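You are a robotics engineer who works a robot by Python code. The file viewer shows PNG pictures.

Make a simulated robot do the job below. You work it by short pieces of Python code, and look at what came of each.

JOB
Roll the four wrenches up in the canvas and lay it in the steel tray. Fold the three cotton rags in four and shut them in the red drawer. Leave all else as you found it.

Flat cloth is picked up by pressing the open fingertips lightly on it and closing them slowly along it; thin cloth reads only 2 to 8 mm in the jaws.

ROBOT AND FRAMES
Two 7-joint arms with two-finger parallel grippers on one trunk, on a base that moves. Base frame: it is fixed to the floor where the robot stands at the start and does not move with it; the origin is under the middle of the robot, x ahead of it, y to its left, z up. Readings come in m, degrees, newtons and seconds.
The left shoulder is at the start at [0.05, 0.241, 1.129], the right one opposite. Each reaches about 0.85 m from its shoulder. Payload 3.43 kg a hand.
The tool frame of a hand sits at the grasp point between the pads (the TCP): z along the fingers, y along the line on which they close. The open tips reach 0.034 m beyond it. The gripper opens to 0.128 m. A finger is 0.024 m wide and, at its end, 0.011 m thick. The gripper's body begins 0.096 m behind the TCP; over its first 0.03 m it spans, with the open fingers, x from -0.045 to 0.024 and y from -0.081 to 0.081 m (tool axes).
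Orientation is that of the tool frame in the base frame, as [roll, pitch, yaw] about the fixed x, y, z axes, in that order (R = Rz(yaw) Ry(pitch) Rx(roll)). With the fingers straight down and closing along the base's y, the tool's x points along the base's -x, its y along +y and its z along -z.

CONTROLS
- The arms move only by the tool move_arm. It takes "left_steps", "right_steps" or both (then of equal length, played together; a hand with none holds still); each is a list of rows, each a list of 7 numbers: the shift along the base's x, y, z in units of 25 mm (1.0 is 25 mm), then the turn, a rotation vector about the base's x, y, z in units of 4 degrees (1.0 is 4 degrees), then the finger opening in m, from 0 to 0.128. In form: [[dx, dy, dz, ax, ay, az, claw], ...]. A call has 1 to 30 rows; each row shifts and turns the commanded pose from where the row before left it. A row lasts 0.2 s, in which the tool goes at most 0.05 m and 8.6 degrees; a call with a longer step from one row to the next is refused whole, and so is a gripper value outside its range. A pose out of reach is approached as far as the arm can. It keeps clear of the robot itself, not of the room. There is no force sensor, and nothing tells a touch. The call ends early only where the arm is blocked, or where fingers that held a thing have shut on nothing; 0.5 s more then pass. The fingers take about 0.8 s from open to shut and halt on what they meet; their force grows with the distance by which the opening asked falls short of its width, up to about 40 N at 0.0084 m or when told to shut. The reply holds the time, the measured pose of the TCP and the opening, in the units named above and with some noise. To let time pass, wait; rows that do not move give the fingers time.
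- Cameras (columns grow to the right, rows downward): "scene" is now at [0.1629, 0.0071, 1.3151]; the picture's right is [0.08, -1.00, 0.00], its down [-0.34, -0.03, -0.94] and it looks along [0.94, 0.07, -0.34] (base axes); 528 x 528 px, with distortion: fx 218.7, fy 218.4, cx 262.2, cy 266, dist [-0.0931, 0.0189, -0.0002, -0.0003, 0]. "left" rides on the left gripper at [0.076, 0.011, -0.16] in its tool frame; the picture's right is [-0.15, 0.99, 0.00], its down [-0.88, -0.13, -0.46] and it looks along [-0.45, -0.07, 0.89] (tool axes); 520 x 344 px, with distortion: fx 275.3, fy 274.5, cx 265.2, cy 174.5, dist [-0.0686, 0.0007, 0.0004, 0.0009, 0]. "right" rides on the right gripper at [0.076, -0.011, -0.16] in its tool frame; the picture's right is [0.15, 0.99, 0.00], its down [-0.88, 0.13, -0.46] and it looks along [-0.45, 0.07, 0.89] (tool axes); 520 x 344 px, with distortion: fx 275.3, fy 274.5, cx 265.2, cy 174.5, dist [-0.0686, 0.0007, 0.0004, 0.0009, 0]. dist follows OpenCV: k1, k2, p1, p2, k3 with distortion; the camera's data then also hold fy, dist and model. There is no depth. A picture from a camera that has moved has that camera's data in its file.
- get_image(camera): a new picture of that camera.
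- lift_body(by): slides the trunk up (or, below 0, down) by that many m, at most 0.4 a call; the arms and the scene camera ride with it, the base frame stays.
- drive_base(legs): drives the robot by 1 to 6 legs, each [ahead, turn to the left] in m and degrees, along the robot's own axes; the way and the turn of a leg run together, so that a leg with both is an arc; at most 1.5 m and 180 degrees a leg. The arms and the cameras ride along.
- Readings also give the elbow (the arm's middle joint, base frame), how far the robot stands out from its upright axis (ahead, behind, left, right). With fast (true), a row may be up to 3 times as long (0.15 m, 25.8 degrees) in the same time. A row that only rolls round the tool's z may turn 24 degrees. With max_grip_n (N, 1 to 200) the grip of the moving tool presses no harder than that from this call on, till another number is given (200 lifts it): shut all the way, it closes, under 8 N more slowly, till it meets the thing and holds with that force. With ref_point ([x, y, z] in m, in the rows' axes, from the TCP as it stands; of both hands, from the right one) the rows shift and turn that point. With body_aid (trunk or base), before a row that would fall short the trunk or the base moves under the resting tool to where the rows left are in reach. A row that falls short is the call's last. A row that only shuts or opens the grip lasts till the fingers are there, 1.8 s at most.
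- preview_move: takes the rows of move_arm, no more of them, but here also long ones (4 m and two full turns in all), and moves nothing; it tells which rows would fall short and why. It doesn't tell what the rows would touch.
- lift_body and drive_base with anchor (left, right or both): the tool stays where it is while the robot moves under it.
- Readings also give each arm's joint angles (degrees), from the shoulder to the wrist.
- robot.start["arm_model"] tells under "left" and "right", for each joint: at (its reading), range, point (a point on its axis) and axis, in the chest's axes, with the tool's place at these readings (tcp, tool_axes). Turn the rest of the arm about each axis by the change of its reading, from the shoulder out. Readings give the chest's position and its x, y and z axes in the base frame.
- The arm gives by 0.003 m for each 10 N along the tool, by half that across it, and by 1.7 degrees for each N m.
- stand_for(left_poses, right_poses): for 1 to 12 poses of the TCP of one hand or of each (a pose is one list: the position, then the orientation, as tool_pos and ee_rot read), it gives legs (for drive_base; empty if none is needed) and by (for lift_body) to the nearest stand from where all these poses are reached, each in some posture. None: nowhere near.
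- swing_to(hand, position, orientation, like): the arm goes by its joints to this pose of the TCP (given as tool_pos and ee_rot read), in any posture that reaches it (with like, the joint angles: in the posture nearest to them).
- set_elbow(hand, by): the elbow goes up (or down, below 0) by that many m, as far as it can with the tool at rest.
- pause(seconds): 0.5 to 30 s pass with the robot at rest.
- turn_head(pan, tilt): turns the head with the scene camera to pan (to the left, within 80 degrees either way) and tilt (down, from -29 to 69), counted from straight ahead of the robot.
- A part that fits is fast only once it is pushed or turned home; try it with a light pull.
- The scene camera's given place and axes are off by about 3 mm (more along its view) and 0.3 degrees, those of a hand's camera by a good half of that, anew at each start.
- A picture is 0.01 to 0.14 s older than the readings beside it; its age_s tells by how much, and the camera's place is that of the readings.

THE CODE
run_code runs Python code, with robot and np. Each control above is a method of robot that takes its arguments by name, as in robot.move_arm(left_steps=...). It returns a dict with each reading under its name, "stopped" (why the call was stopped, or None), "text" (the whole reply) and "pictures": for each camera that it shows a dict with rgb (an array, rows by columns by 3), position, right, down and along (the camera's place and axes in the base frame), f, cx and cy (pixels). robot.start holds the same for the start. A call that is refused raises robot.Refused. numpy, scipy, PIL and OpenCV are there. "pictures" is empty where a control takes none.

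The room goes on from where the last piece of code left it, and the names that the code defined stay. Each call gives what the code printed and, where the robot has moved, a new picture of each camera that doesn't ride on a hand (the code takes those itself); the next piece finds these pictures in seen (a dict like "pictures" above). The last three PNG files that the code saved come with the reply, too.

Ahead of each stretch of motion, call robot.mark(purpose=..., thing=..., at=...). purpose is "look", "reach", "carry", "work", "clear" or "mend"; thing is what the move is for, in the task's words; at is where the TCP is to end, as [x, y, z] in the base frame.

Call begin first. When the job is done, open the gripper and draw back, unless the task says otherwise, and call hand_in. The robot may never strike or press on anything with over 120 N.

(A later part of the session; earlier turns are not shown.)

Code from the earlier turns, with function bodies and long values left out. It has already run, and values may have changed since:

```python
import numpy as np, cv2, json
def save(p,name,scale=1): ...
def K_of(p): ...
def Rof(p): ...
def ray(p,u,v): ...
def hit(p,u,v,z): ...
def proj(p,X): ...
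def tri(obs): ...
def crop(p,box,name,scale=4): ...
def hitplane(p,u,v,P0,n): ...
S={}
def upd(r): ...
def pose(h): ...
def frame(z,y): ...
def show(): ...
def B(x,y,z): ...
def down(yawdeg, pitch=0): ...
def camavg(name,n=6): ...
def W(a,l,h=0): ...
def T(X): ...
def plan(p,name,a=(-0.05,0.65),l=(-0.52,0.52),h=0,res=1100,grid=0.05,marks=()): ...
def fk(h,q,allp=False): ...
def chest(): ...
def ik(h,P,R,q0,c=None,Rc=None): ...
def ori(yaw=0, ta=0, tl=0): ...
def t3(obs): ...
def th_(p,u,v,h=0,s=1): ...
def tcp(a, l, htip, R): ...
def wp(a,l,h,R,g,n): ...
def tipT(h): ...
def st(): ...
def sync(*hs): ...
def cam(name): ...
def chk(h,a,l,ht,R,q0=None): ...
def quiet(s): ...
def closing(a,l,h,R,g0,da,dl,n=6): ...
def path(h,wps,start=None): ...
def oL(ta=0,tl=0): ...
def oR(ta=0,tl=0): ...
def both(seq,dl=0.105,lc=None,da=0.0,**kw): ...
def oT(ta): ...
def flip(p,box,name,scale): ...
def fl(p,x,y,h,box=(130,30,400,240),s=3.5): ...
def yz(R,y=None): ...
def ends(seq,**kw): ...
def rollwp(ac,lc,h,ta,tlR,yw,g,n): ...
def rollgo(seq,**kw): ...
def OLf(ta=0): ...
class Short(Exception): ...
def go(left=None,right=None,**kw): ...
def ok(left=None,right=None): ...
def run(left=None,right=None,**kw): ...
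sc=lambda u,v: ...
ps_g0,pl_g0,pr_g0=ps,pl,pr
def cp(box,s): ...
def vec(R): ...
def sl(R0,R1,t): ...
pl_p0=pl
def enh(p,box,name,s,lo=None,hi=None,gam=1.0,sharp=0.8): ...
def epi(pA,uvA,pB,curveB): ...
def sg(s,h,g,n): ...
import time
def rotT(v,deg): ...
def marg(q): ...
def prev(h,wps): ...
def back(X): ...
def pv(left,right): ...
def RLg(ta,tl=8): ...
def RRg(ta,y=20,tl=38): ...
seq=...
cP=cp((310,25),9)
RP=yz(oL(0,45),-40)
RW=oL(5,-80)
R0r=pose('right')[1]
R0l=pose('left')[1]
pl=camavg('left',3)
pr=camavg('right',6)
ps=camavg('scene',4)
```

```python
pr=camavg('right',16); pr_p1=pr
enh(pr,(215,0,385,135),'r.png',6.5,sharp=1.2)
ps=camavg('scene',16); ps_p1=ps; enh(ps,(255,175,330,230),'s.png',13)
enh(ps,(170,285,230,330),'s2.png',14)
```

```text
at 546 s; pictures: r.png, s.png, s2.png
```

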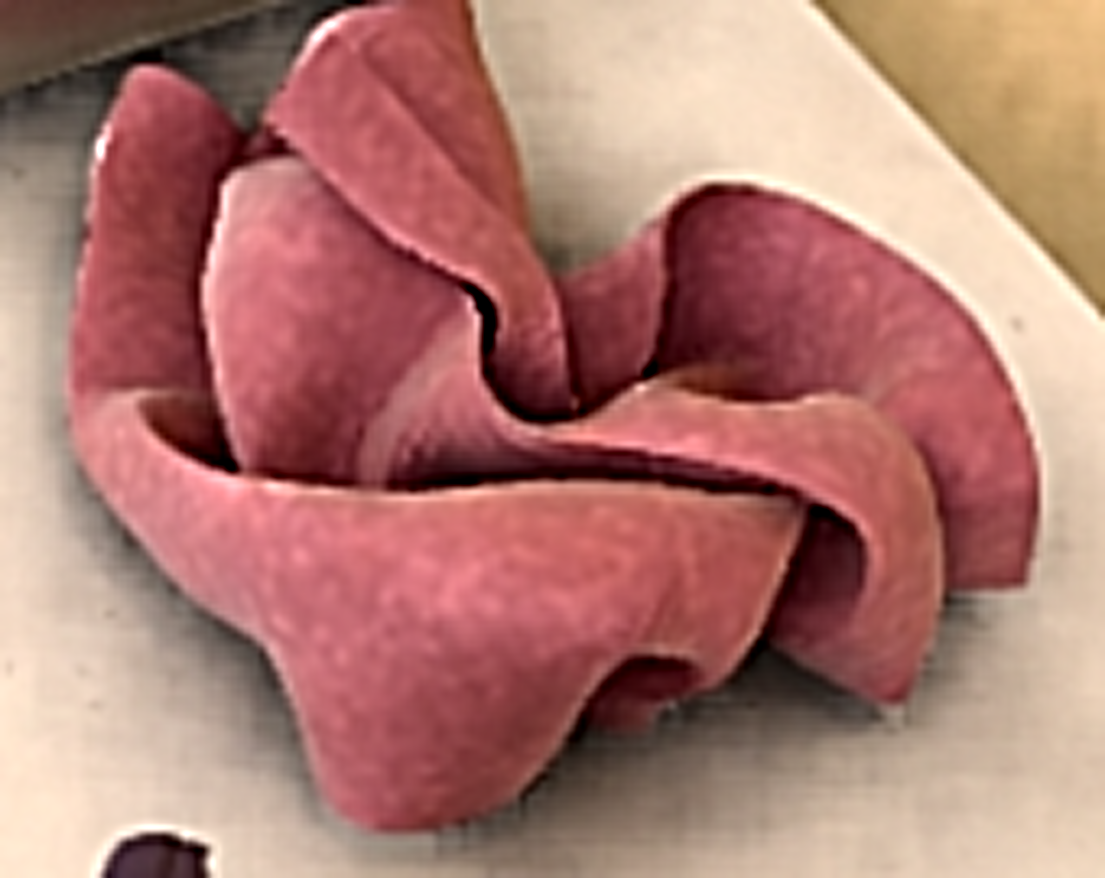

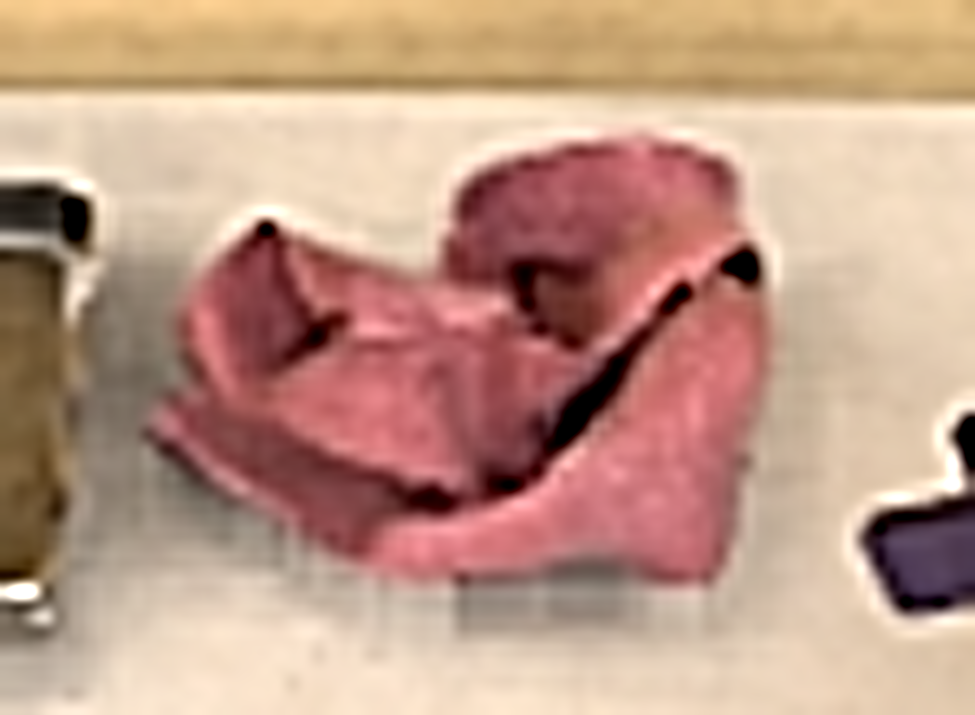

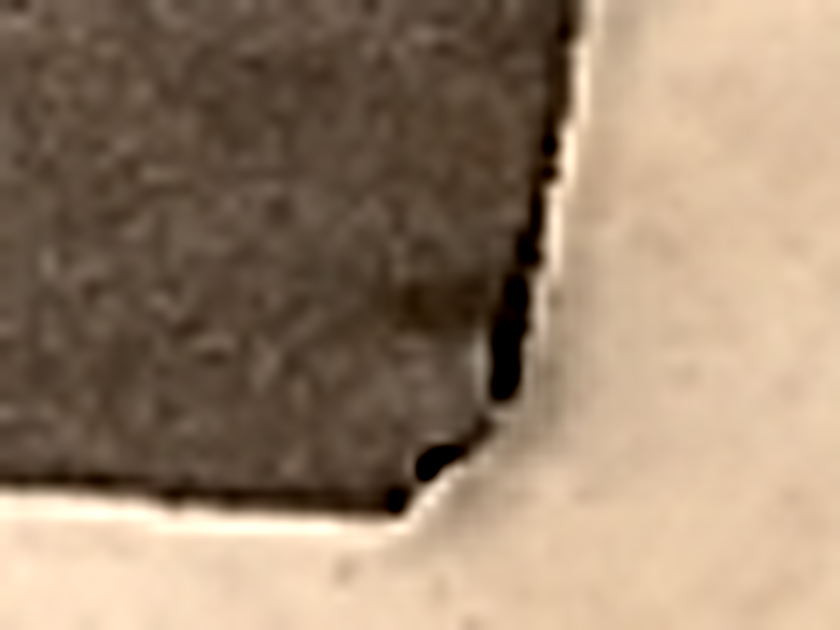

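```python
cR=cp((215,0),6.5); cS=cp((255,175),13); cP=cp((310,25),10)
def bk(X):
    X=W(*X); return [((np.array(proj(p,X))-b+.5)*s).round().ravel() for p,b,s in((pr_p1,(215,0),6.5),(ps_p1,(255,175),13),(pl_p0,(310,25),10))]
topP=[cP(*x) for x in ((500,225),(400,255),(320,305),(290,400),(250,470),(218,540),(218,620),(250,710),(330,778),(390,775),(440,750),(490,715))]
topS=[cS(*x) for x in ((150,425),(290,520),(370,560),(385,535),(470,500),(545,470),(600,405),(650,330),(700,292),(755,280))]
for uv in ((140,70),(100,150),(80,380),(140,395),(170,445),(250,480),(400,490),(600,480),(720,492),(805,505)):
    print(uv,epi(pr_p1,cR(*uv),pl_p0,topP),epi(pr_p1,cR(*uv),ps_p1,topS))
sideS=[cS(*x) for x in ((755,280),(768,330),(750,420),(735,500),(715,575))]
for uv in ((785,570),(760,640),(720,685)): print('side',uv,epi(pr_p1,cR(*uv),pl_p0,topP),epi(pr_p1,cR(*uv),ps_p1,sideS))
print(th_(pr_p1,*cR(1030,588),0.002),th_(pr_p1,*cR(895,705),0.002),th_(pr_p1,*cR(620,728),0.002))
```

```text
(140, 70) (array([ 0.4137, -0.0492,  0.0788]), 1.3009421193215785e-05) (array([0.4545, 0.0165, 0.0105]), 0.0001299593275473797)
(100, 150) (array([ 0.4037, -0.0552,  0.0746]), 0.0001059614102564372) (array([ 0.3798, -0.0963,  0.1198]), 2.7201205415059903e-05)
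(80, 380) (array([ 0.398 , -0.0578,  0.0354]), 6.813112862937932e-06) (array([ 0.4076, -0.0406,  0.0122]), 1.6232393131114803e-05)
(140, 395) (array([ 0.4001, -0.0717,  0.0453]), 2.4305900397206916e-05) (array([ 0.3982, -0.0747,  0.0495]), 4.4083503145565e-06)
(170, 445) (array([ 0.4132, -0.0601,  0.0132]), 1.3071323466036992e-05) (array([ 0.4252, -0.0427, -0.0115]), 0.0012073775797067587)
(250, 480) (array([ 0.4299, -0.0609, -0.0058]), 2.5462031268854765e-05) (array([ 0.4425, -0.045 , -0.0302]), 0.0011220744656392965)
(400, 490) (array([ 0.4193, -0.1093,  0.0538]), 4.985613084207263e-05) (array([ 0.4368, -0.0916,  0.0221]), 4.35433042460791e-05)
(600, 480) (array([ 0.4452, -0.122 ,  0.0539]), 5.767366371098609e-05) (array([ 0.4615, -0.1101,  0.03  ]), 3.838578439407733e-05)
(720, 492) (array([ 0.4625, -0.1299,  0.0479]), 0.0012314743609298322) (array([ 0.4758, -0.1225,  0.0321]), 5.779085051105825e-05)
(805, 505) (array([ 0.4687, -0.1389,  0.047 ]), 0.00475070908413227) (array([ 0.7357, -0.0029, -0.2806]), 3.472019705724617e-06)
side (785, 570) (array([ 0.4671, -0.1434,  0.0429]), 0.0005715270945778443) (array([ 0.4694, -0.1424,  0.0411]), 0.00016434099740762122)
side (760, 640) (array([ 0.4561, -0.1512,  0.0441]), 8.873643550239012e-05) (array([ 0.4672, -0.1458,  0.0283]), 8.294388721451465e-05)
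side (720, 685) (array([ 0.4458, -0.1544,  0.0445]), 2.681818540009994e-05) (array([ 0.4639, -0.1453,  0.0165]), 0.0002074343116077168)
[ 0.5368 -0.1533  0.002 ] [ 0.4985 -0.1593  0.002 ] [ 0.4533 -0.1384  0.002 ]
at 546 s; pictures: none, as the robot has not moved
```

```python
print('K1',t3([(pr_p1,*cR(805,505)),(ps_p1,*cS(755,278))]),t3([(pr_p1,*cR(805,505)),(pl_p0,*cP(385,778))]))
rimS=[cS(*x) for x in ((240,400),(205,360),(185,320),(205,280),(265,228),(300,245),(360,275),(430,295),(510,300))]
for uv in ((578,212),(650,222),(720,220),(780,218),(825,245),(835,290),(800,358),(720,405),(640,430)):
    X,e=epi(pl_p0,cP(*uv),ps_p1,rimS); print(uv,X,round(e,4),bk(X)[0],bk(X)[2],bk(X)[1])
for h in (0.02,0.03,0.04,0.05): X=th_(pl_p0,*cP(578,212),h); print(h,X,bk(X))
print('next rim',[ (epi(pr_p1,cR(*uv),ps_p1,[cS(*x) for x in ((590,360),(640,315),(680,272),(720,245),(745,238))])) for uv in ((640,455),(730,475),(800,495),(860,530))])
```

```text
K1 (array([ 0.471 , -0.1391,  0.0496]), array([0.0015, 0.0015])) (array([ 0.4522, -0.1447,  0.0558]), array([0.0122, 0.0122]))
(578, 212) [ 0.4577 -0.0073  0.0148] 0.0011 [225. 131.] [585. 216.] [241. 405.]
(650, 222) [0.4629 0.0006 0.0232] 0.0001 [228.  54.] [651. 223.] [211. 367.]
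(720, 220) [0.4702 0.006  0.0289] 0.0001 [249.  -7.] [721. 220.] [191. 331.]
(780, 218) [0.4795 0.0048 0.0308] 0.0 [297. -29.] [781. 218.] [195. 301.]
(825, 245) [ 0.5083 -0.0372  0.0169] 0.0001 [549. 135.] [825. 245.] [345. 267.]
(835, 290) [ 0.5002 -0.0257  0.0305] 0.0 [490.  45.] [836. 290.] [307. 249.]
(800, 358) [ 0.4892 -0.0238  0.0409] 0.0 [443.   8.] [801. 358.] [304. 247.]
(720, 405) [0.4607 0.0024 0.0559] 0.0 [ 221. -118.] [721. 405.] [209. 278.]
(640, 430) [0.4452 0.0078 0.0582] 0.0001 [ 121. -122.] [640. 430.] [189. 313.]
0.02 [0.4513 0.0043 0.02  ] [array([161.,  77.]), array([198., 407.]), array([578., 212.])]
0.03 [0.442  0.0233 0.03  ] [array([ 59., -22.]), array([126., 405.]), array([579., 212.])]
0.04 [0.4326 0.0424 0.04  ] [array([ -47., -124.]), array([ 51., 403.]), array([578., 212.])]
0.05 [0.4232 0.0615 0.05  ] [array([-157., -227.]), array([-27., 401.]), array([578., 212.])]
next rim [(array([ 0.4719, -0.1082,  0.0278]), 7.857498662375227e-05), (array([ 0.485 , -0.1172,  0.0248]), 6.722724612088679e-05), (array([ 0.4979, -0.1236,  0.0188]), 4.93523348436477e-05), (array([ 0.5158, -0.1283,  0.0026]), 3.309430007230681e-05)]
at 546 s; pictures: none, as the robot has not moved
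```

```python
nxP=[cP(*x) for x in ((360,520),(390,600),(425,665),(480,705),(530,718),(580,700),(635,640),(655,570))]
for uv in ((520,430),(580,440),(640,455),(730,475),(800,495),(860,530),(868,590)):
    X,e=epi(pr_p1,cR(*uv),pl_p0,nxP); print(uv,X,round(e,4),bk(X)[1],bk(X)[2])
print(bk((0.471,-0.1391,0.0496)))
for X in ((0.4625,-0.1299,0.0479),(0.4452,-0.122,0.0539),(0.4193,-0.1093,0.0538),(0.4694,-0.1424,0.0411),(0.4672,-0.1458,0.0283)): print(X,bk(X))
```

```text
(520, 430) [ 0.4457 -0.1046  0.0454] 0.0001 [629. 352.] [441. 676.]
(580, 440) [ 0.4512 -0.1116  0.0474] 0.0001 [655. 332.] [463. 693.]
(640, 455) [ 0.4566 -0.1188  0.0487] 0.0001 [682. 313.] [483. 706.]
(730, 475) [ 0.4663 -0.1285  0.0494] 0.0001 [716. 285.] [520. 715.]
(800, 495) [ 0.4744 -0.1359  0.048 ] 0.0 [739. 268.] [546. 713.]
(860, 530) [ 0.4811 -0.1441  0.0451] 0.0001 [765. 259.] [562. 707.]
(868, 590) [ 0.4772 -0.1522  0.0425] 0.0001 [796. 278.] [528. 718.]
[array([800., 514.]), array([754., 273.]), array([529., 731.])]
(0.4625, -0.1299, 0.0479) [array([714., 499.]), array([722., 300.]), array([497., 717.])]
(0.4452, -0.122, 0.0539) [array([600., 481.]), array([703., 329.]), array([433., 754.])]
(0.4193, -0.1093, 0.0538) [array([401., 490.]), array([664., 403.]), array([318., 768.])]
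(0.4694, -0.1424, 0.0411) [array([786., 569.]), array([761., 302.]), array([502., 703.])]
(0.4672, -0.1458, 0.0283) [array([761., 640.]), array([766., 345.]), array([465., 657.])]
at 546 s; pictures: none, as the robot has not moved
```

```python
RK=yz(oL(45,0),-45); print(vec(RK))
robot.mark(purpose='reach',thing='pink cotton rag',at=list(map(float,tcp(0.425,0.018,0.065,RK))))
r=run(left=[wp(0.36,0.09,0.13,sl(RW,RK,0.7),0.03,6),wp(0.42,0.022,0.068,RK,0.03,4)])
st()
pl=camavg('left',12); pl_p2=pl; save(pl,'l.png',2); enh(pl,(215,70,385,230),'l2.png',6)
```

```text
[array([ 0.71,  0.71, -0.  ]), array([ 0.5 , -0.5 ,  0.71]), array([ 0.5 , -0.5 , -0.71])]
Traceback (most recent call last):
  File "code99", line 20, in run
    return go(left=left,right=right,**kw)
  File "code99", line 5, in go
    r=_go2(left=left,right=right,**kw)
  File "code49", line 8, in go
    with contextlib.redirect_stdout(buf): r=_go(left=left,right=right,**kw)
                                            ~~~^^^^^^^^^^^^^^^^^^^^^^^^^^^^
  File "code43", line 16, in go
    r=upd(robot.move_arm(**a,**kw))
          ~~~~~~~~~~~~~~^^^^^^^^^^
Refused: row 1 steps farther than a row can; nothing moved
at 546 s; pictures: scene
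```

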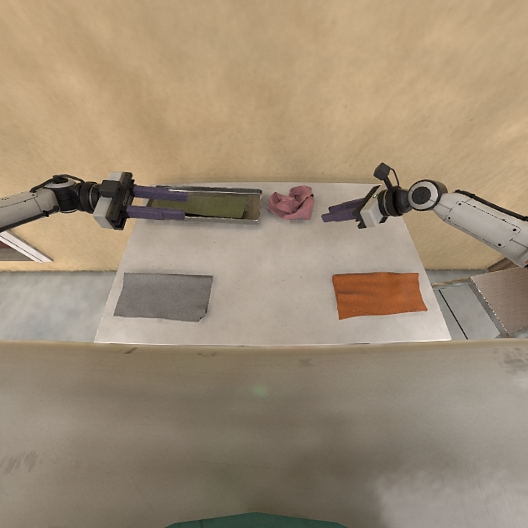

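```python
print(np.degrees((RK*RW.inv()).magnitude()))
r=run(left=[wp(0.365,0.085,0.125,sl(RW,RK,0.72),0.03,8),wp(0.42,0.022,0.068,RK,0.03,4)])
st()
pl=camavg('left',12); pl_p2=pl; save(pl,'l.png',2); enh(pl,(175,70,345,230),'l2.png',6)
```

```text
79.47009607076473
left tip [0.4187 0.0238 0.0686] gap 0.03 q [101.1, 7.2, -147.4, 75.3, -36.2, -2.9, 72.4] elb [0.12 0.3  0.47]
right tip [ 0.3653 -0.1682  0.0699] gap 0.0309 q [57.5, 54.6, -74.1, 87.2, 93.8, -36.9, 149.1] elb [-0.02 -0.45  0.33]
t 549.1 None [-0.4, 0.001] [-0.2278  0.0308 -0.8   ]
at 549 s; pictures: scene, l.png, l2.png
```

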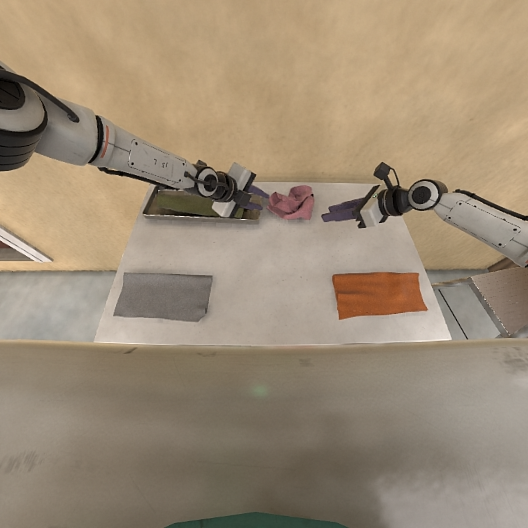

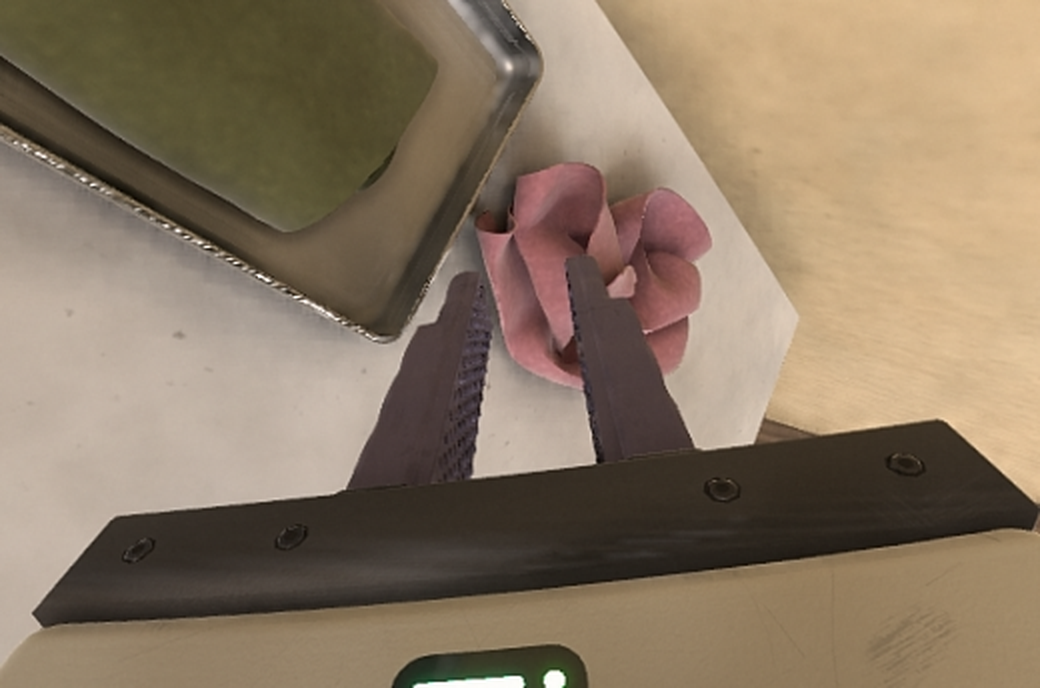

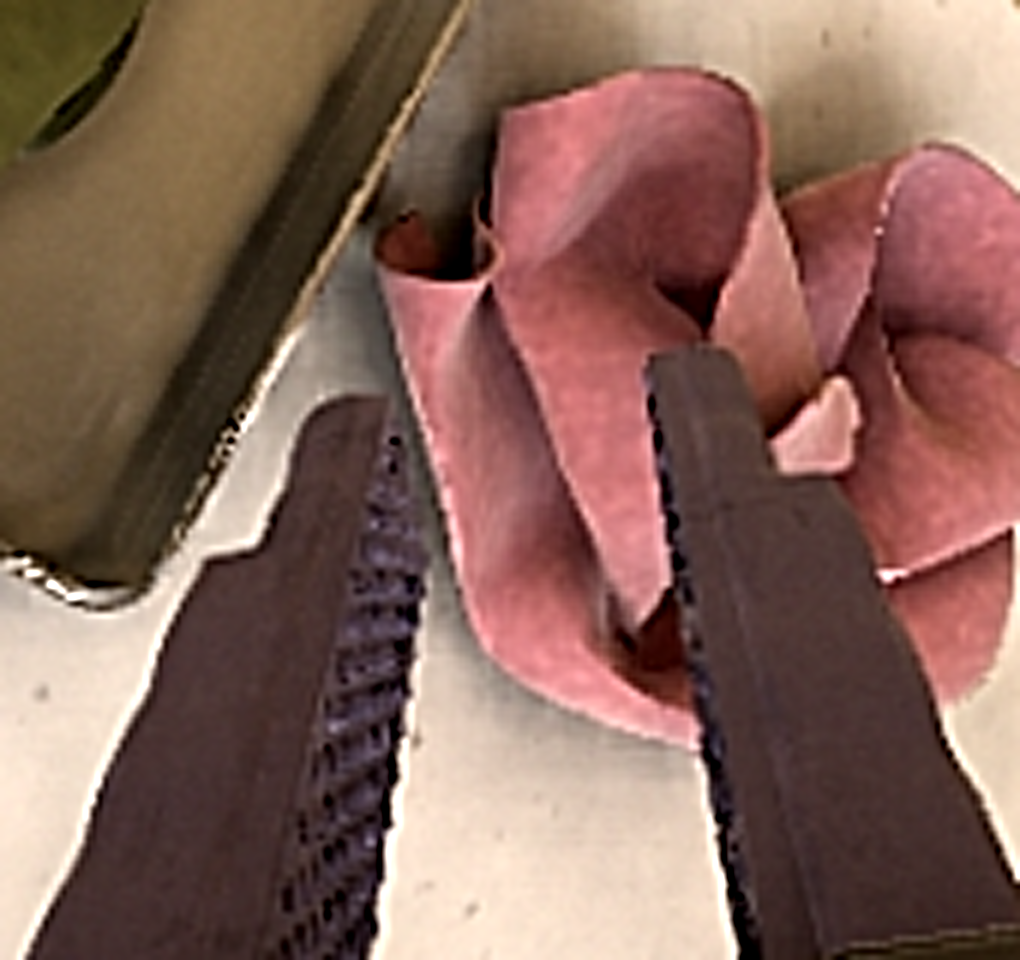

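```python
c2=cp((175,70),6)
def bk(X):
    X=W(*X); return [((np.array(proj(p,X))-b+.5)*s).round().ravel() for p,b,s in((pl_p2,(175,70),6),(pr_p1,(215,0),6.5),(ps_p1,(255,175),13),(pl_p0,(310,25),10))]
for h in (0.005,0.012,0.02,0.028): X=th_(pl_p2,*c2(505,112),h); print('K5',X,bk(X)[1:])
rimR=[cR(*x) for x in ((268,125),(300,60),(335,18),(380,3),(420,-10))]
for uv in ((570,95),(640,70),(700,68),(750,100),(765,160)):
    X,e=epi(pl_p2,c2(*uv),pl_p0,[cP(*x) for x in ((720,120),(750,170),(800,215),(838,275),(815,345),(740,395),(640,430))]); print('rim',uv,X,round(e,4),bk(X)[1:])
for uv in ((540,262),(580,190),(620,120)):
    X,e=epi(pl_p2,c2(*uv),pl_p0,[cP(*x) for x in ((560,225),(650,225),(780,220))]); print('ridge',uv,X,round(e,4),bk(X)[1:])
print('loop',t3([(pl_p2,*c2(378,255)),(ps_p1,*cS(150,428))]))
print('tray rim',[th_(pl_p2,*c2(*uv),0.025) for uv in ((465,0),(370,190),(300,320),(150,590))])
```

```text
K5 [ 4.828e-01 -2.000e-04  5.000e-03] [array([314., 102.]), array([210., 365.]), array([726.,  90.])]
K5 [0.4793 0.0054 0.012 ] [array([286.,  58.]), array([191., 355.]), array([734., 112.])]
K5 [0.4754 0.0118 0.02  ] [array([252.,   6.]), array([168., 343.]), array([744., 138.])]
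K5 [0.4714 0.0182 0.028 ] [array([217., -48.]), array([144., 331.]), array([753., 165.])]
rim (570, 95) [0.4768 0.0145 0.0356] 0.0 [array([256., -83.]), array([159., 294.]), array([798., 213.])]
rim (640, 70) [0.4807 0.013  0.0461] 0.0011 [array([ 284., -140.]), array([165., 253.]), array([847., 272.])]
rim (700, 68) [ 0.4937 -0.0079  0.0364] 0.002 [array([408., -37.]), array([242., 248.]), array([852., 271.])]
rim (750, 100) [ 0.5063 -0.0334  0.0246] 0.0002 [array([536.,  90.]), array([333., 250.]), array([840., 275.])]
rim (765, 160) [ 0.4911 -0.027   0.039 ] 0.0001 [array([461.,  26.]), array([315., 247.]), array([800., 356.])]
ridge (540, 262) [ 0.462  -0.0128  0.0142] 0.0001 [array([262., 146.]), array([261., 395.]), array([599., 225.])]
ridge (580, 190) [ 0.4736 -0.0085  0.0207] 0.0 [array([306.,  78.]), array([244., 346.]), array([692., 223.])]
ridge (620, 120) [ 0.485  -0.0055  0.026 ] 0.0001 [array([352.,  21.]), array([233., 301.]), array([780., 221.])]
loop (array([0.4471, 0.0174, 0.0149]), array([0.0014, 0.0014]))
tray rim [array([0.482 , 0.0311, 0.025 ]), array([0.4497, 0.0324, 0.025 ]), array([0.4281, 0.0341, 0.025 ]), array([0.3851, 0.0384, 0.025 ])]
at 549 s; pictures: none, as the robot has not moved
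```

```python
for yaw,fin in ((0,oL),(180,oR)):
    R_=yz(ori(yaw,45,0),4); print(yaw,round(np.degrees((R_*RK.inv()).magnitude())),vec(R_))
    w=[wp(0.463,-0.005,0.042,R_,0.028,8),wp(0.491,-0.004,0.012,R_,0.028,2)]
    print(prev('left',w))
    Rh=yz(ori(yaw,48,0),-70)
    w+=[wp(0.42,0.0,0.2,sl(R_,Rh,0.4),0,4),wp(0.30,0.05,0.39,Rh,0,4)]
    print(prev('left',w))
    Rf=yz(fin(10,-35),0 if yaw==0 else -20)
    w+=[wp(0.15,0.115,0.28,Rf,0,4),wp(0.085,0.115,0.25,Rf,0,2),wp(0.245,0.115,0.12,Rf,0,2),wp(0.10,0.115,0.012,yz(fin(22,-30),0 if yaw==0 else -20),0,3)]
    print(prev('left',w))
```

```text
0 128 [array([-0.71, -0.05, -0.71]), array([-0.07,  1.  ,  0.  ]), array([ 0.71,  0.05, -0.71])]
ok
ok
ok
180 63 [array([0.71, 0.05, 0.71]), array([ 0.07, -1.  ,  0.  ]), array([ 0.71,  0.05, -0.71])]
ok
left hand would fall short: row 17, 18 (row 17: joint 7 at its end (1 is at the shoulder); short by 0.018 m and 4.0 degrees; another posture of the arm reaches the last pose; with body_aid the robot looks for a place from which th
left hand would fall short: row 17, 18, 19, 20, 21, 22, 23, 24, 25, 26, 27, 28, 29 (row 17: joint 7 at its end (1 is at the shoulder); short by 0.018 m and 4.0 degrees; another posture of the arm reaches the last pose; with body_a
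at 549 s; pictures: scene
```

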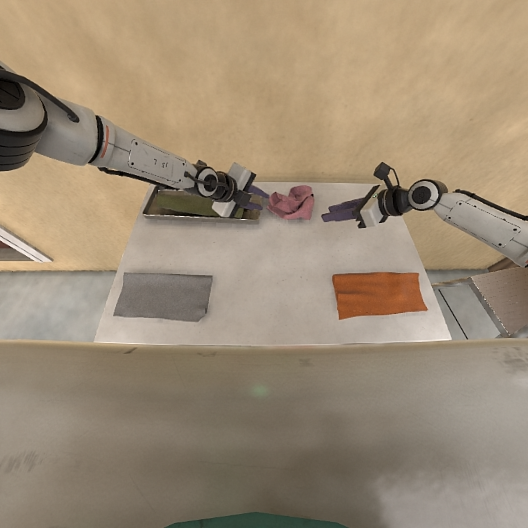

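```python
RK2=yz(ori(0,45,0),4)
robot.mark(purpose='reach',thing='corner of the pink cotton rag',at=list(map(float,tcp(0.491,-0.004,0.012,RK2))))
r=run(left=[wp(0.448,-0.003,0.066,sl(RK,RK2,0.87),0.028,13),wp(0.460,-0.005,0.046,RK2,0.028,3)])
st()
pl=camavg('left',12); pl_p3=pl; save(pl,'l.png',2); enh(pl,(185,60,355,220),'l2.png',6)
pr=camavg('right',6); enh(pr,(215,0,385,135),'r.png',6.5)
```

```text
left tip [ 0.4577 -0.0026  0.0455] gap 0.027 q [72.1, -6.1, -100.7, 50.8, 33.4, -59.6, 84.3] elb [0.11 0.22 0.33]
right tip [ 0.3653 -0.1682  0.0697] gap 0.0309 q [57.5, 54.6, -74.1, 87.2, 93.8, -36.9, 149.1] elb [-0.02 -0.45  0.33]
t 553.0 None [-0.4, 0.001] [-0.2278  0.0308 -0.8   ]
at 553 s; pictures: scene, l.png, l2.png, r.png
```

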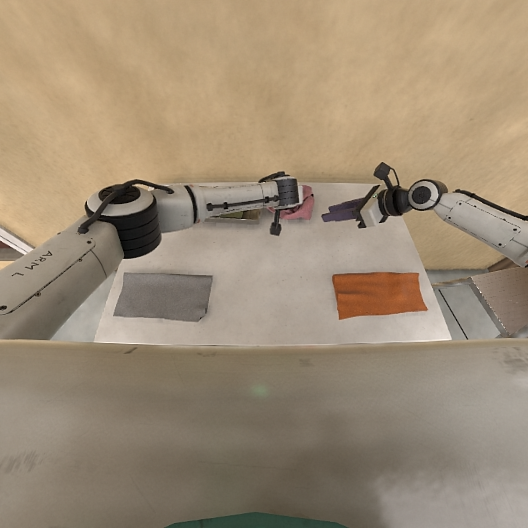

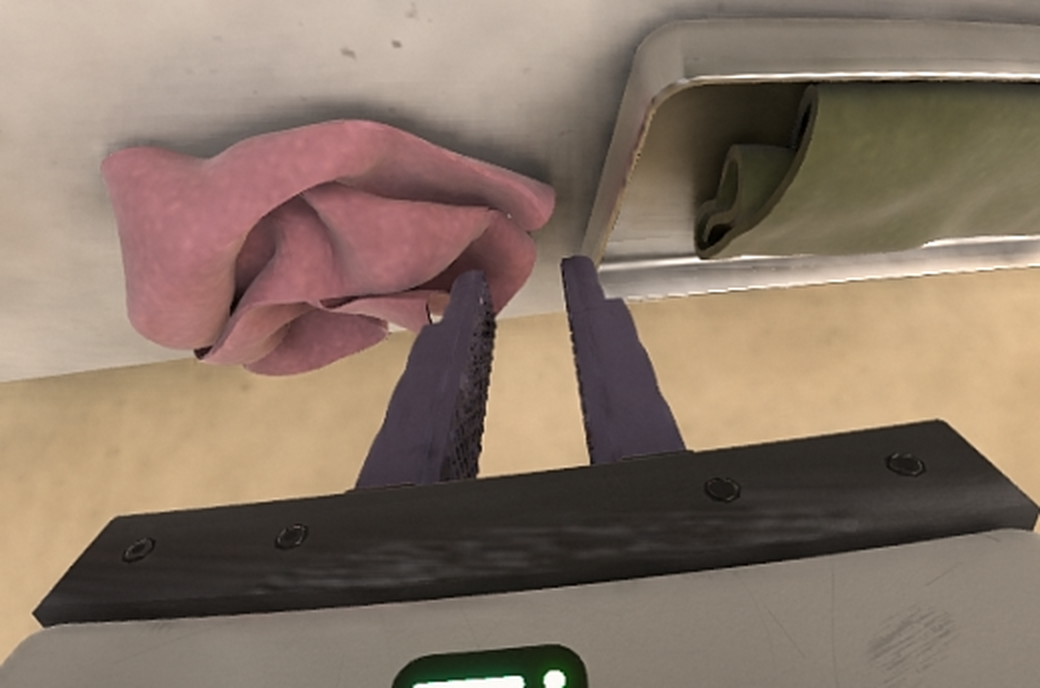

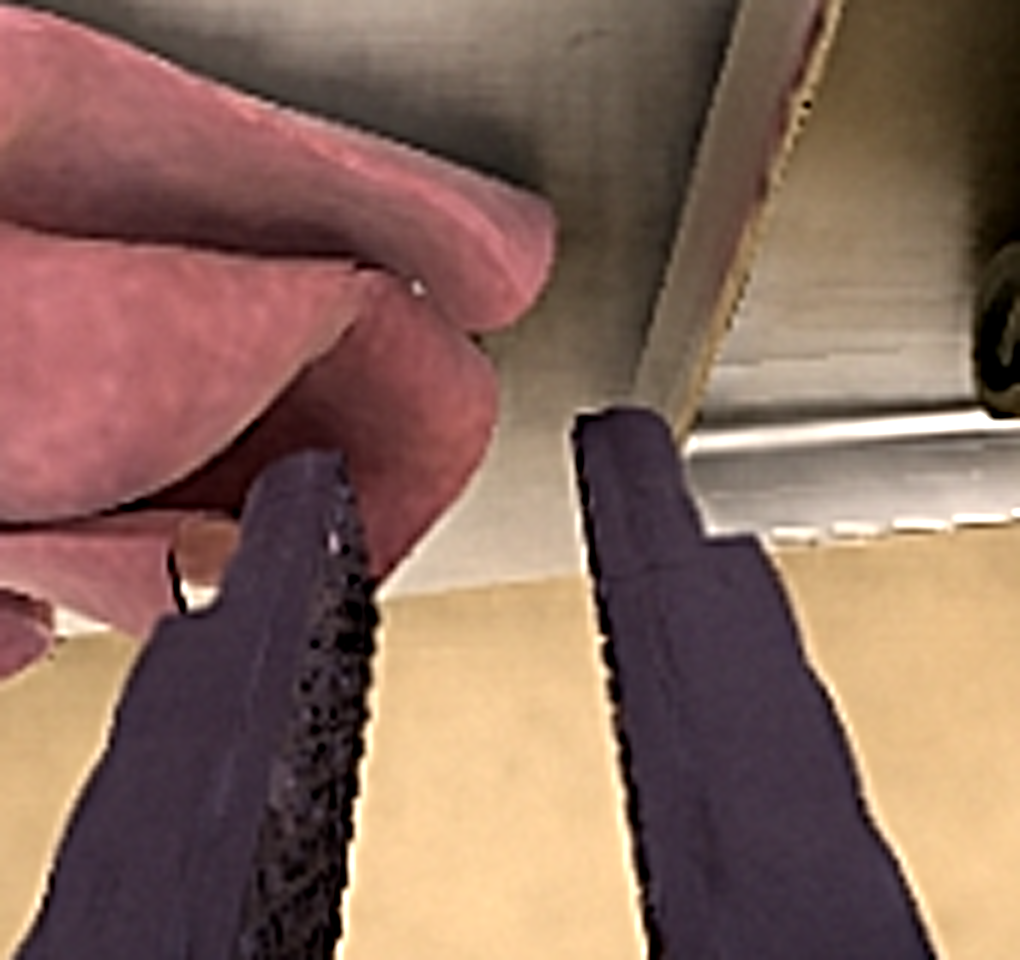

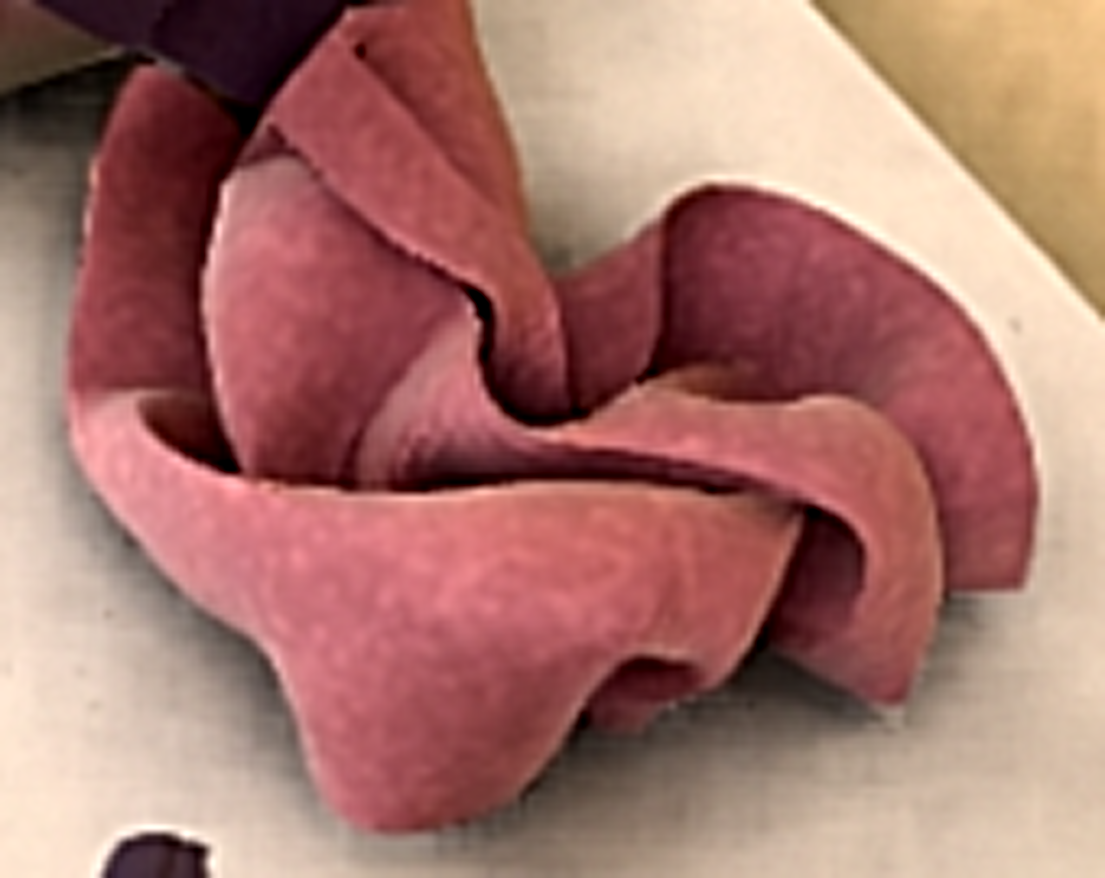

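```python
c3=cp((185,60),6)
print('K5',t3([(pl_p3,*c3(495,385)),(pl_p2,*c2(505,112))]),t3([(pl_p3,*c3(497,420)),(pl_p2,*c2(505,112))]))
print('edge',[epi(pl_p3,c3(*uv),pl_p2,[c2(*x) for x in ((505,112),(570,95),(640,70),(700,68),(750,100))]) for uv in ((490,440),(440,510),(385,580))])
print('tray',[th_(pl_p3,*c3(*uv),0.025) for uv in ((800,100),(730,320),(690,425))],[th_(pl_p3,*c3(*uv),0.0) for uv in ((720,60),(660,290))])
for X in ((0.491,0.010,0.012),(0.491,-0.018,0.012),(0.483,0.010,0.004),(0.483,-0.018,0.004)): print(X,((np.array(proj(pl_p3,W(*X)))-[185,60]+.5)*6).round())
```

```text
K5 (array([0.4813, 0.0022, 0.0108]), array([0.0019, 0.0019])) (array([0.4807, 0.0032, 0.0151]), array([0.004, 0.004]))
edge [(array([ 0.4866, -0.0006,  0.0187]), 1.1251079172647034e-06), (array([ 0.4968, -0.0092,  0.0244]), 5.548179216724978e-05), (array([ 0.4992, -0.0189,  0.0339]), 4.785824720351431e-05)]
tray [array([0.4059, 0.0329, 0.025 ]), array([0.4486, 0.0302, 0.025 ]), array([0.4766, 0.0275, 0.025 ])] [array([0.43  , 0.0311, 0.    ]), array([0.481 , 0.0272, 0.    ])]
(0.491, 0.01, 0.012) [[556. 406.]]
(0.491, -0.018, 0.012) [[373. 428.]]
(0.483, 0.01, 0.004) [[549. 334.]]
(0.483, -0.018, 0.004) [[363. 356.]]
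at 553 s; pictures: none, as the robot has not moved
```

```python
r=run(left=[wp(0.478,-0.007,0.026,RK2,0.024,2),wp(0.492,-0.007,0.0115,RK2,0.024,2),wp(0.4925,-0.009,0.0115,RK2,0.0,5),wp(0.492,-0.009,0.0125,RK2,0.0,2)])
st()
pl=camavg('left',3); enh(pl,(185,60,355,220),'l2.png',6)
robot.mark(purpose='carry',thing='pink cotton rag',at=list(map(float,tcp(0.30,0.05,0.39,yz(ori(0,48,0),-70)))))
r=run(left=[wp(0.478,-0.01,0.04,RK2,0,2),wp(0.455,-0.01,0.09,RK2,0,2)])
st()
pl=camavg('left',3); save(pl,'l.png',2)
pr=camavg('right',3); save(pr,'r.png',2)
```

```text
PREVIEW: left hand would fall short: row 4 (row 4: the arm would meet the robot's body; short by 0.005 m and 0.0 degrees; the last pose is in reach with the trunk moved by -0.05 m; with body_aid the robot looks for a place from which the rows are in reach)
Traceback (most recent call last):
  File "code147", line 1, in <module>
    r=run(left=[wp(0.478,-0.007,0.026,RK2,0.024,2),wp(0.492,-0.007,0.0115,RK2,0.024,2),wp(0.4925,-0.009,0.0115,RK2,0.0,5),wp(0.492,-0.009,0.0125,RK2,0.0,2)])
  File "code99", line 19, in run
    if not ok(left,right): raise Short('preview')
                           ^^^^^^^^^^^^^^^^^^^^^^
Short: preview
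at 553 s; pictures: scene
```

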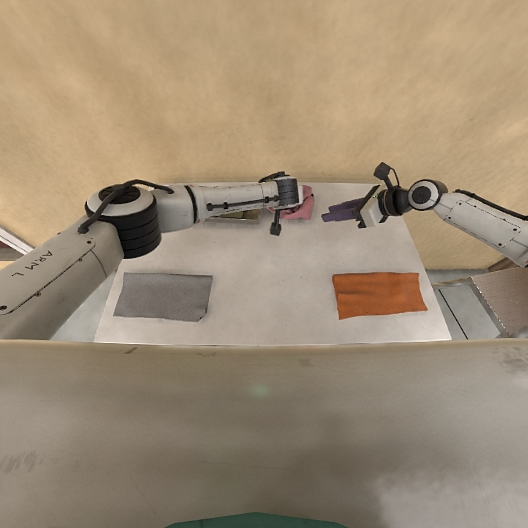

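```python
for hd,ta in ((0,45),(-4,45),(-4,49),(-8,48),(0,50)):
    R_=yz(ori(0,ta,0),hd); print(hd,ta,prev('left',[wp(0.477,-0.005,0.026,R_,0.023,2),wp(0.491,-0.006,0.0115,R_,0.023,2),wp(0.495,-0.012,0.0115,R_,0.0,5)]))
```

```text
0 45 ok
-4 45 ok
-4 49 ok
-8 48 ok
0 50 ok
at 553 s; pictures: scene
```

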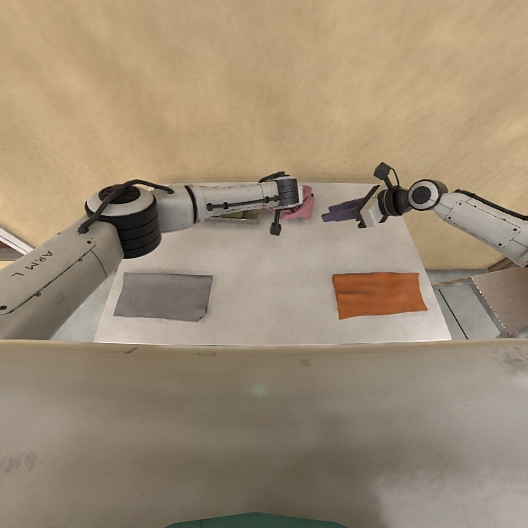

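```python
RK2=yz(ori(0,48,0),-2)
r=run(left=[wp(0.476,-0.0055,0.026,RK2,0.023,2),wp(0.491,-0.0062,0.012,RK2,0.023,2)])
st()
pl=camavg('left',4); enh(pl,(185,60,355,220),'l2.png',6)
```

```text
left tip [ 0.4893 -0.0045  0.0123] gap 0.0229 q [67.5, -9.7, -102.1, 36.4, 30.4, -44.5, 78.8] elb [0.1  0.2  0.31]
right tip [ 0.3652 -0.1683  0.0697] gap 0.0309 q [57.5, 54.6, -74.1, 87.2, 93.8, -36.9, 149.1] elb [-0.02 -0.45  0.33]
t 554.2 None [-0.4, 0.001] [-0.2278  0.0308 -0.8   ]
at 554 s; pictures: scene, l2.png
```

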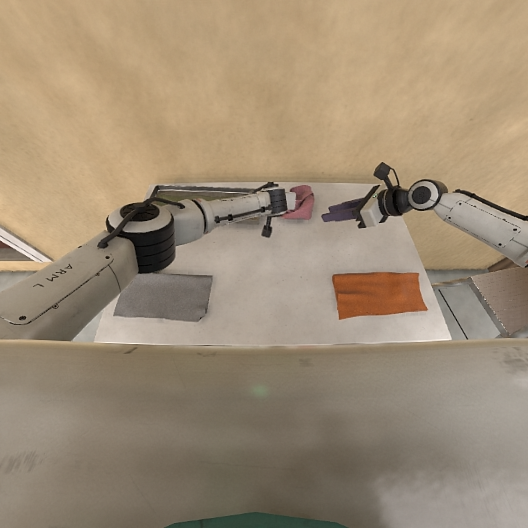

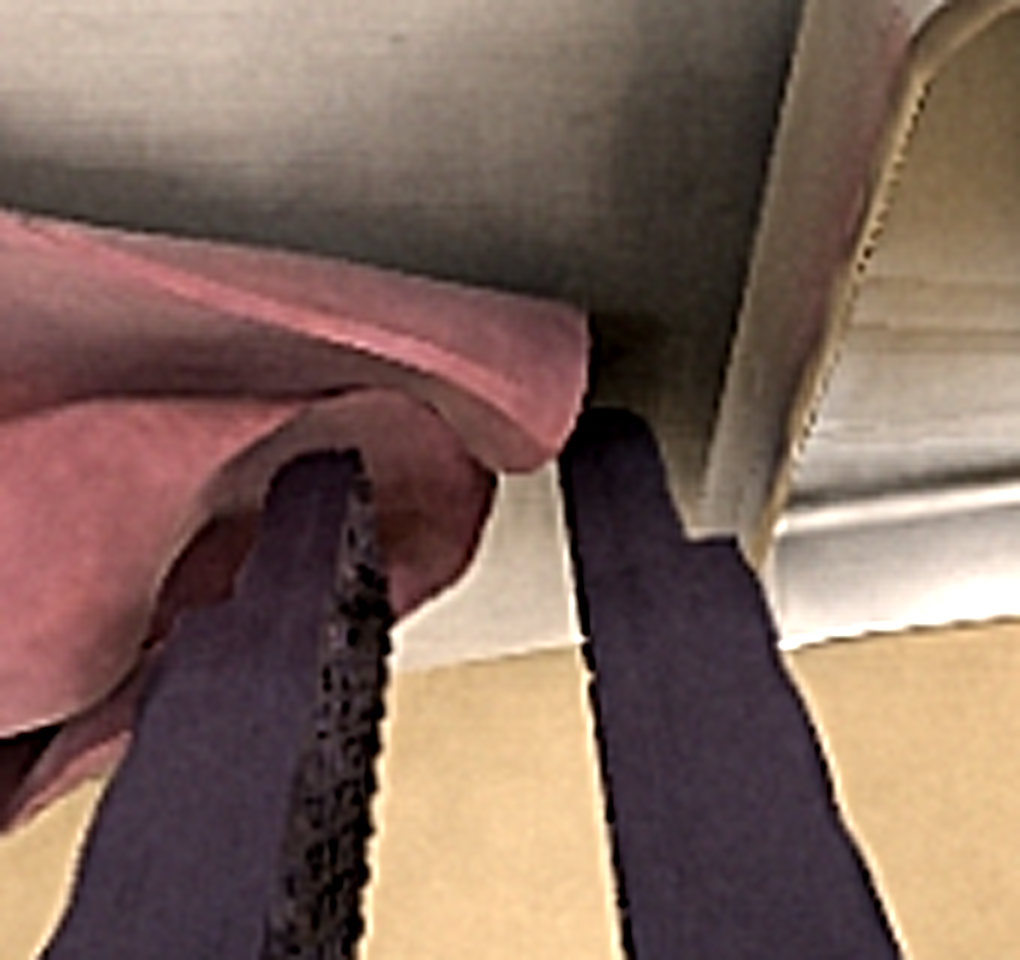

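```python
r=run(left=[wp(0.492,-0.0058,0.0112,RK2,0.0,5),wp(0.4915,-0.0058,0.0125,RK2,0.0,2)])
print(S['left_finger_gap'])
pl=camavg('left',3); enh(pl,(185,60,355,220),'l2.png',6)
RHl=yz(ori(0,48,0),-70)
robot.mark(purpose='carry',thing='pink cotton rag',at=list(map(float,tcp(0.30,0.05,0.39,RHl))))
r=run(left=[wp(0.482,-0.008,0.04,RK2,0,2),wp(0.46,-0.012,0.10,sl(RK2,RHl,0.15),0,3)])
st()
pl=camavg('left',3); save(pl,'l.png',2)
pr=camavg('right',3); save(pr,'r.png',2)
```

```text
0.0016
left tip [ 0.4581 -0.0091  0.0992] gap 0.0016 q [79.2, 5.7, -102.3, 68.6, 35.8, -52.3, 76.6] elb [0.12 0.28 0.37]
right tip [ 0.3653 -0.1683  0.0695] gap 0.0309 q [57.5, 54.6, -74.1, 87.2, 93.8, -37.0, 149.1] elb [-0.02 -0.45  0.33]
t 558.7 None [-0.4, 0.001] [-0.2278  0.0308 -0.8   ]
at 559 s; pictures: scene, l2.png, l.png, r.png
```

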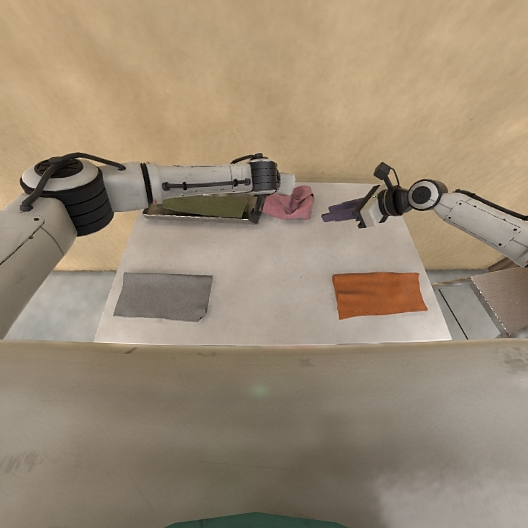

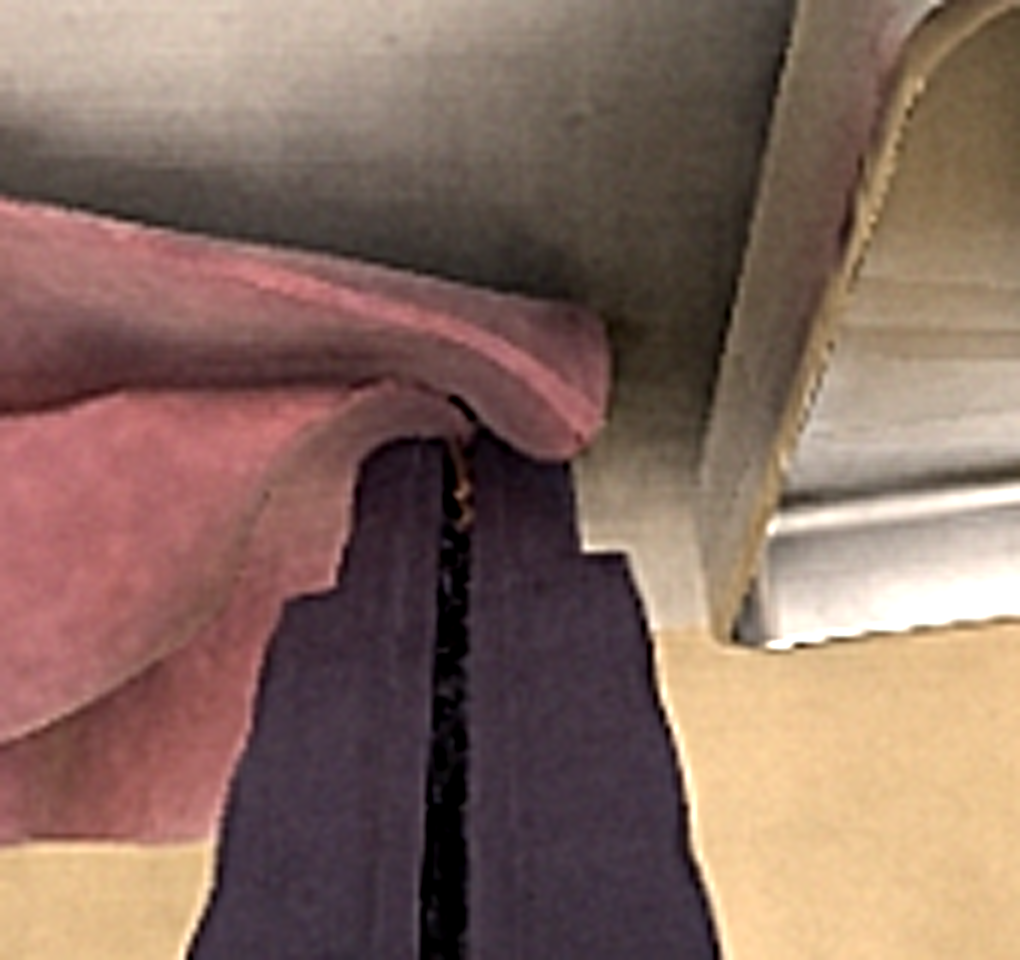

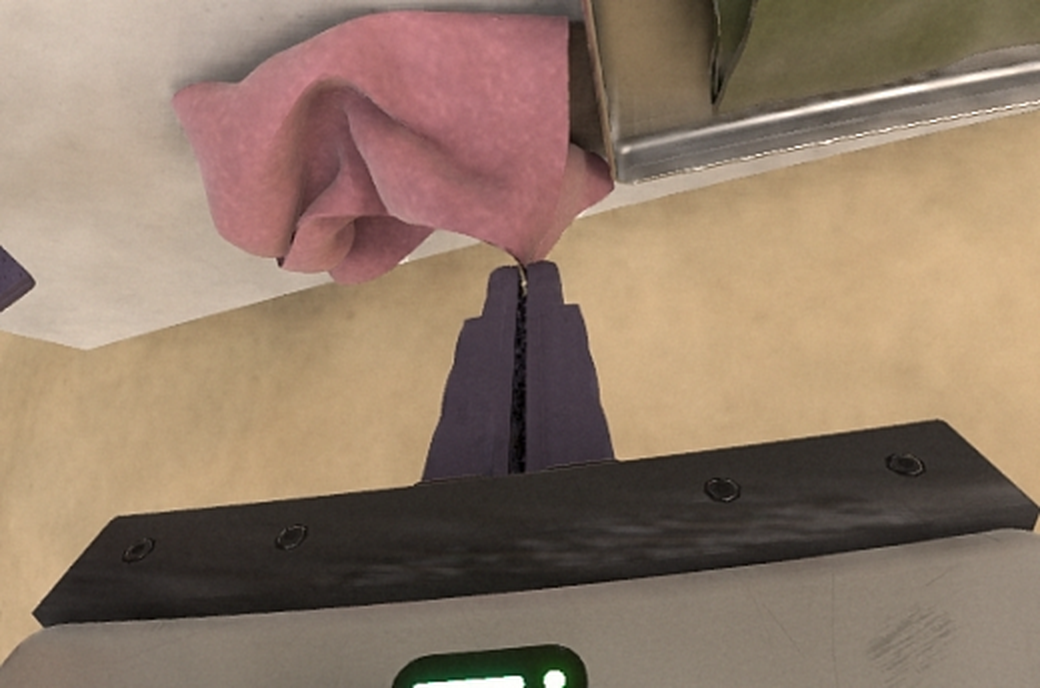

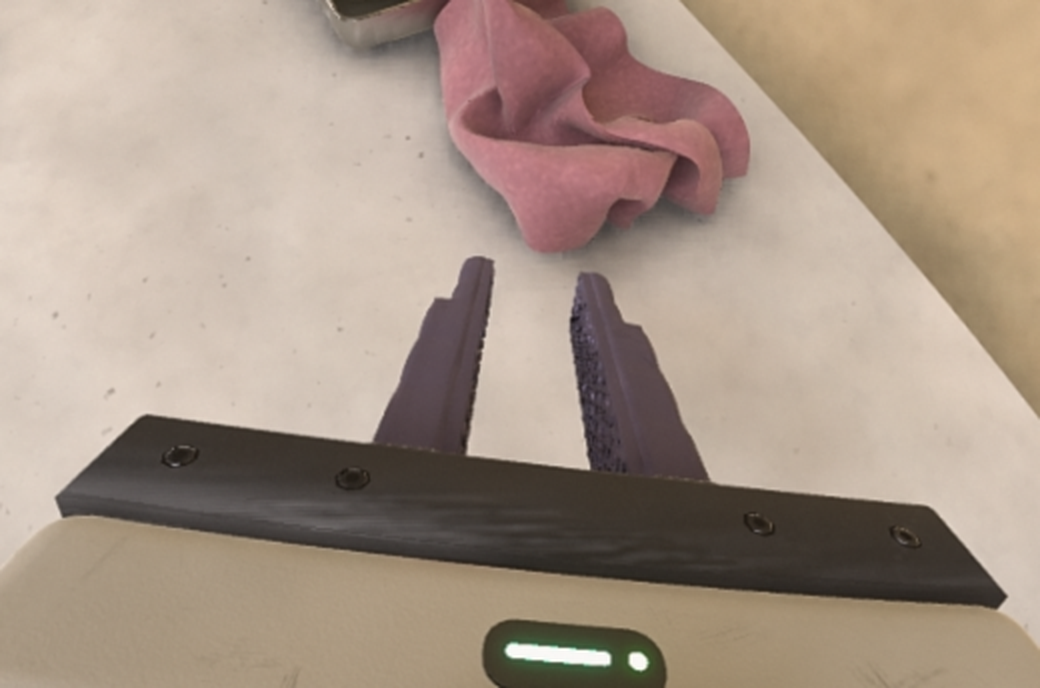

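```python
RWr=yz(ori(180,85,0),80); print(vec(RWr))
R1=sl(RK2,RHl,0.15)
r=run(left=[wp(0.43,-0.025,0.24,sl(RK2,RHl,0.5),0,5),wp(0.38,-0.01,0.375,sl(RK2,RHl,0.8),0,5),wp(0.315,0.035,0.40,sl(RK2,RHl,0.97),0,4),wp(0.305,0.04,0.40,RHl,0,2)],
      right=[wp(0.32,-0.21,0.11,sl(RP,RWr,0.5),0.036,5),wp(0.285,-0.15,0.15,RWr,0.036,8)])
st()
time.sleep(2)
pr=camavg('right',4); save(pr,'r.png',2)
pl=camavg('left',4); save(pl,'l.png',2)
ps=camavg('scene',6); enh(ps,(150,60,380,290),'s.png',4.2)
```

```text
[array([0.02, 0.09, 1.  ]), array([ 0.98, -0.17,  0.  ]), array([ 0.17,  0.98, -0.09])]
left tip [0.3031 0.0428 0.3993] gap 0.0015 q [101.3, 40.5, -78.2, 94.6, 111.5, -61.2, -14.8] elb [0.06 0.46 0.48]
right tip [ 0.2854 -0.1483  0.1503] gap 0.0358 q [31.5, 46.2, -37.8, 66.2, 143.6, -73.7, 78.7] elb [-0.05 -0.43  0.25]
t 562.4 None [-0.4, 0.001] [-0.2278  0.0308 -0.8   ]
at 566 s; pictures: scene, r.png, l.png, s.png
```

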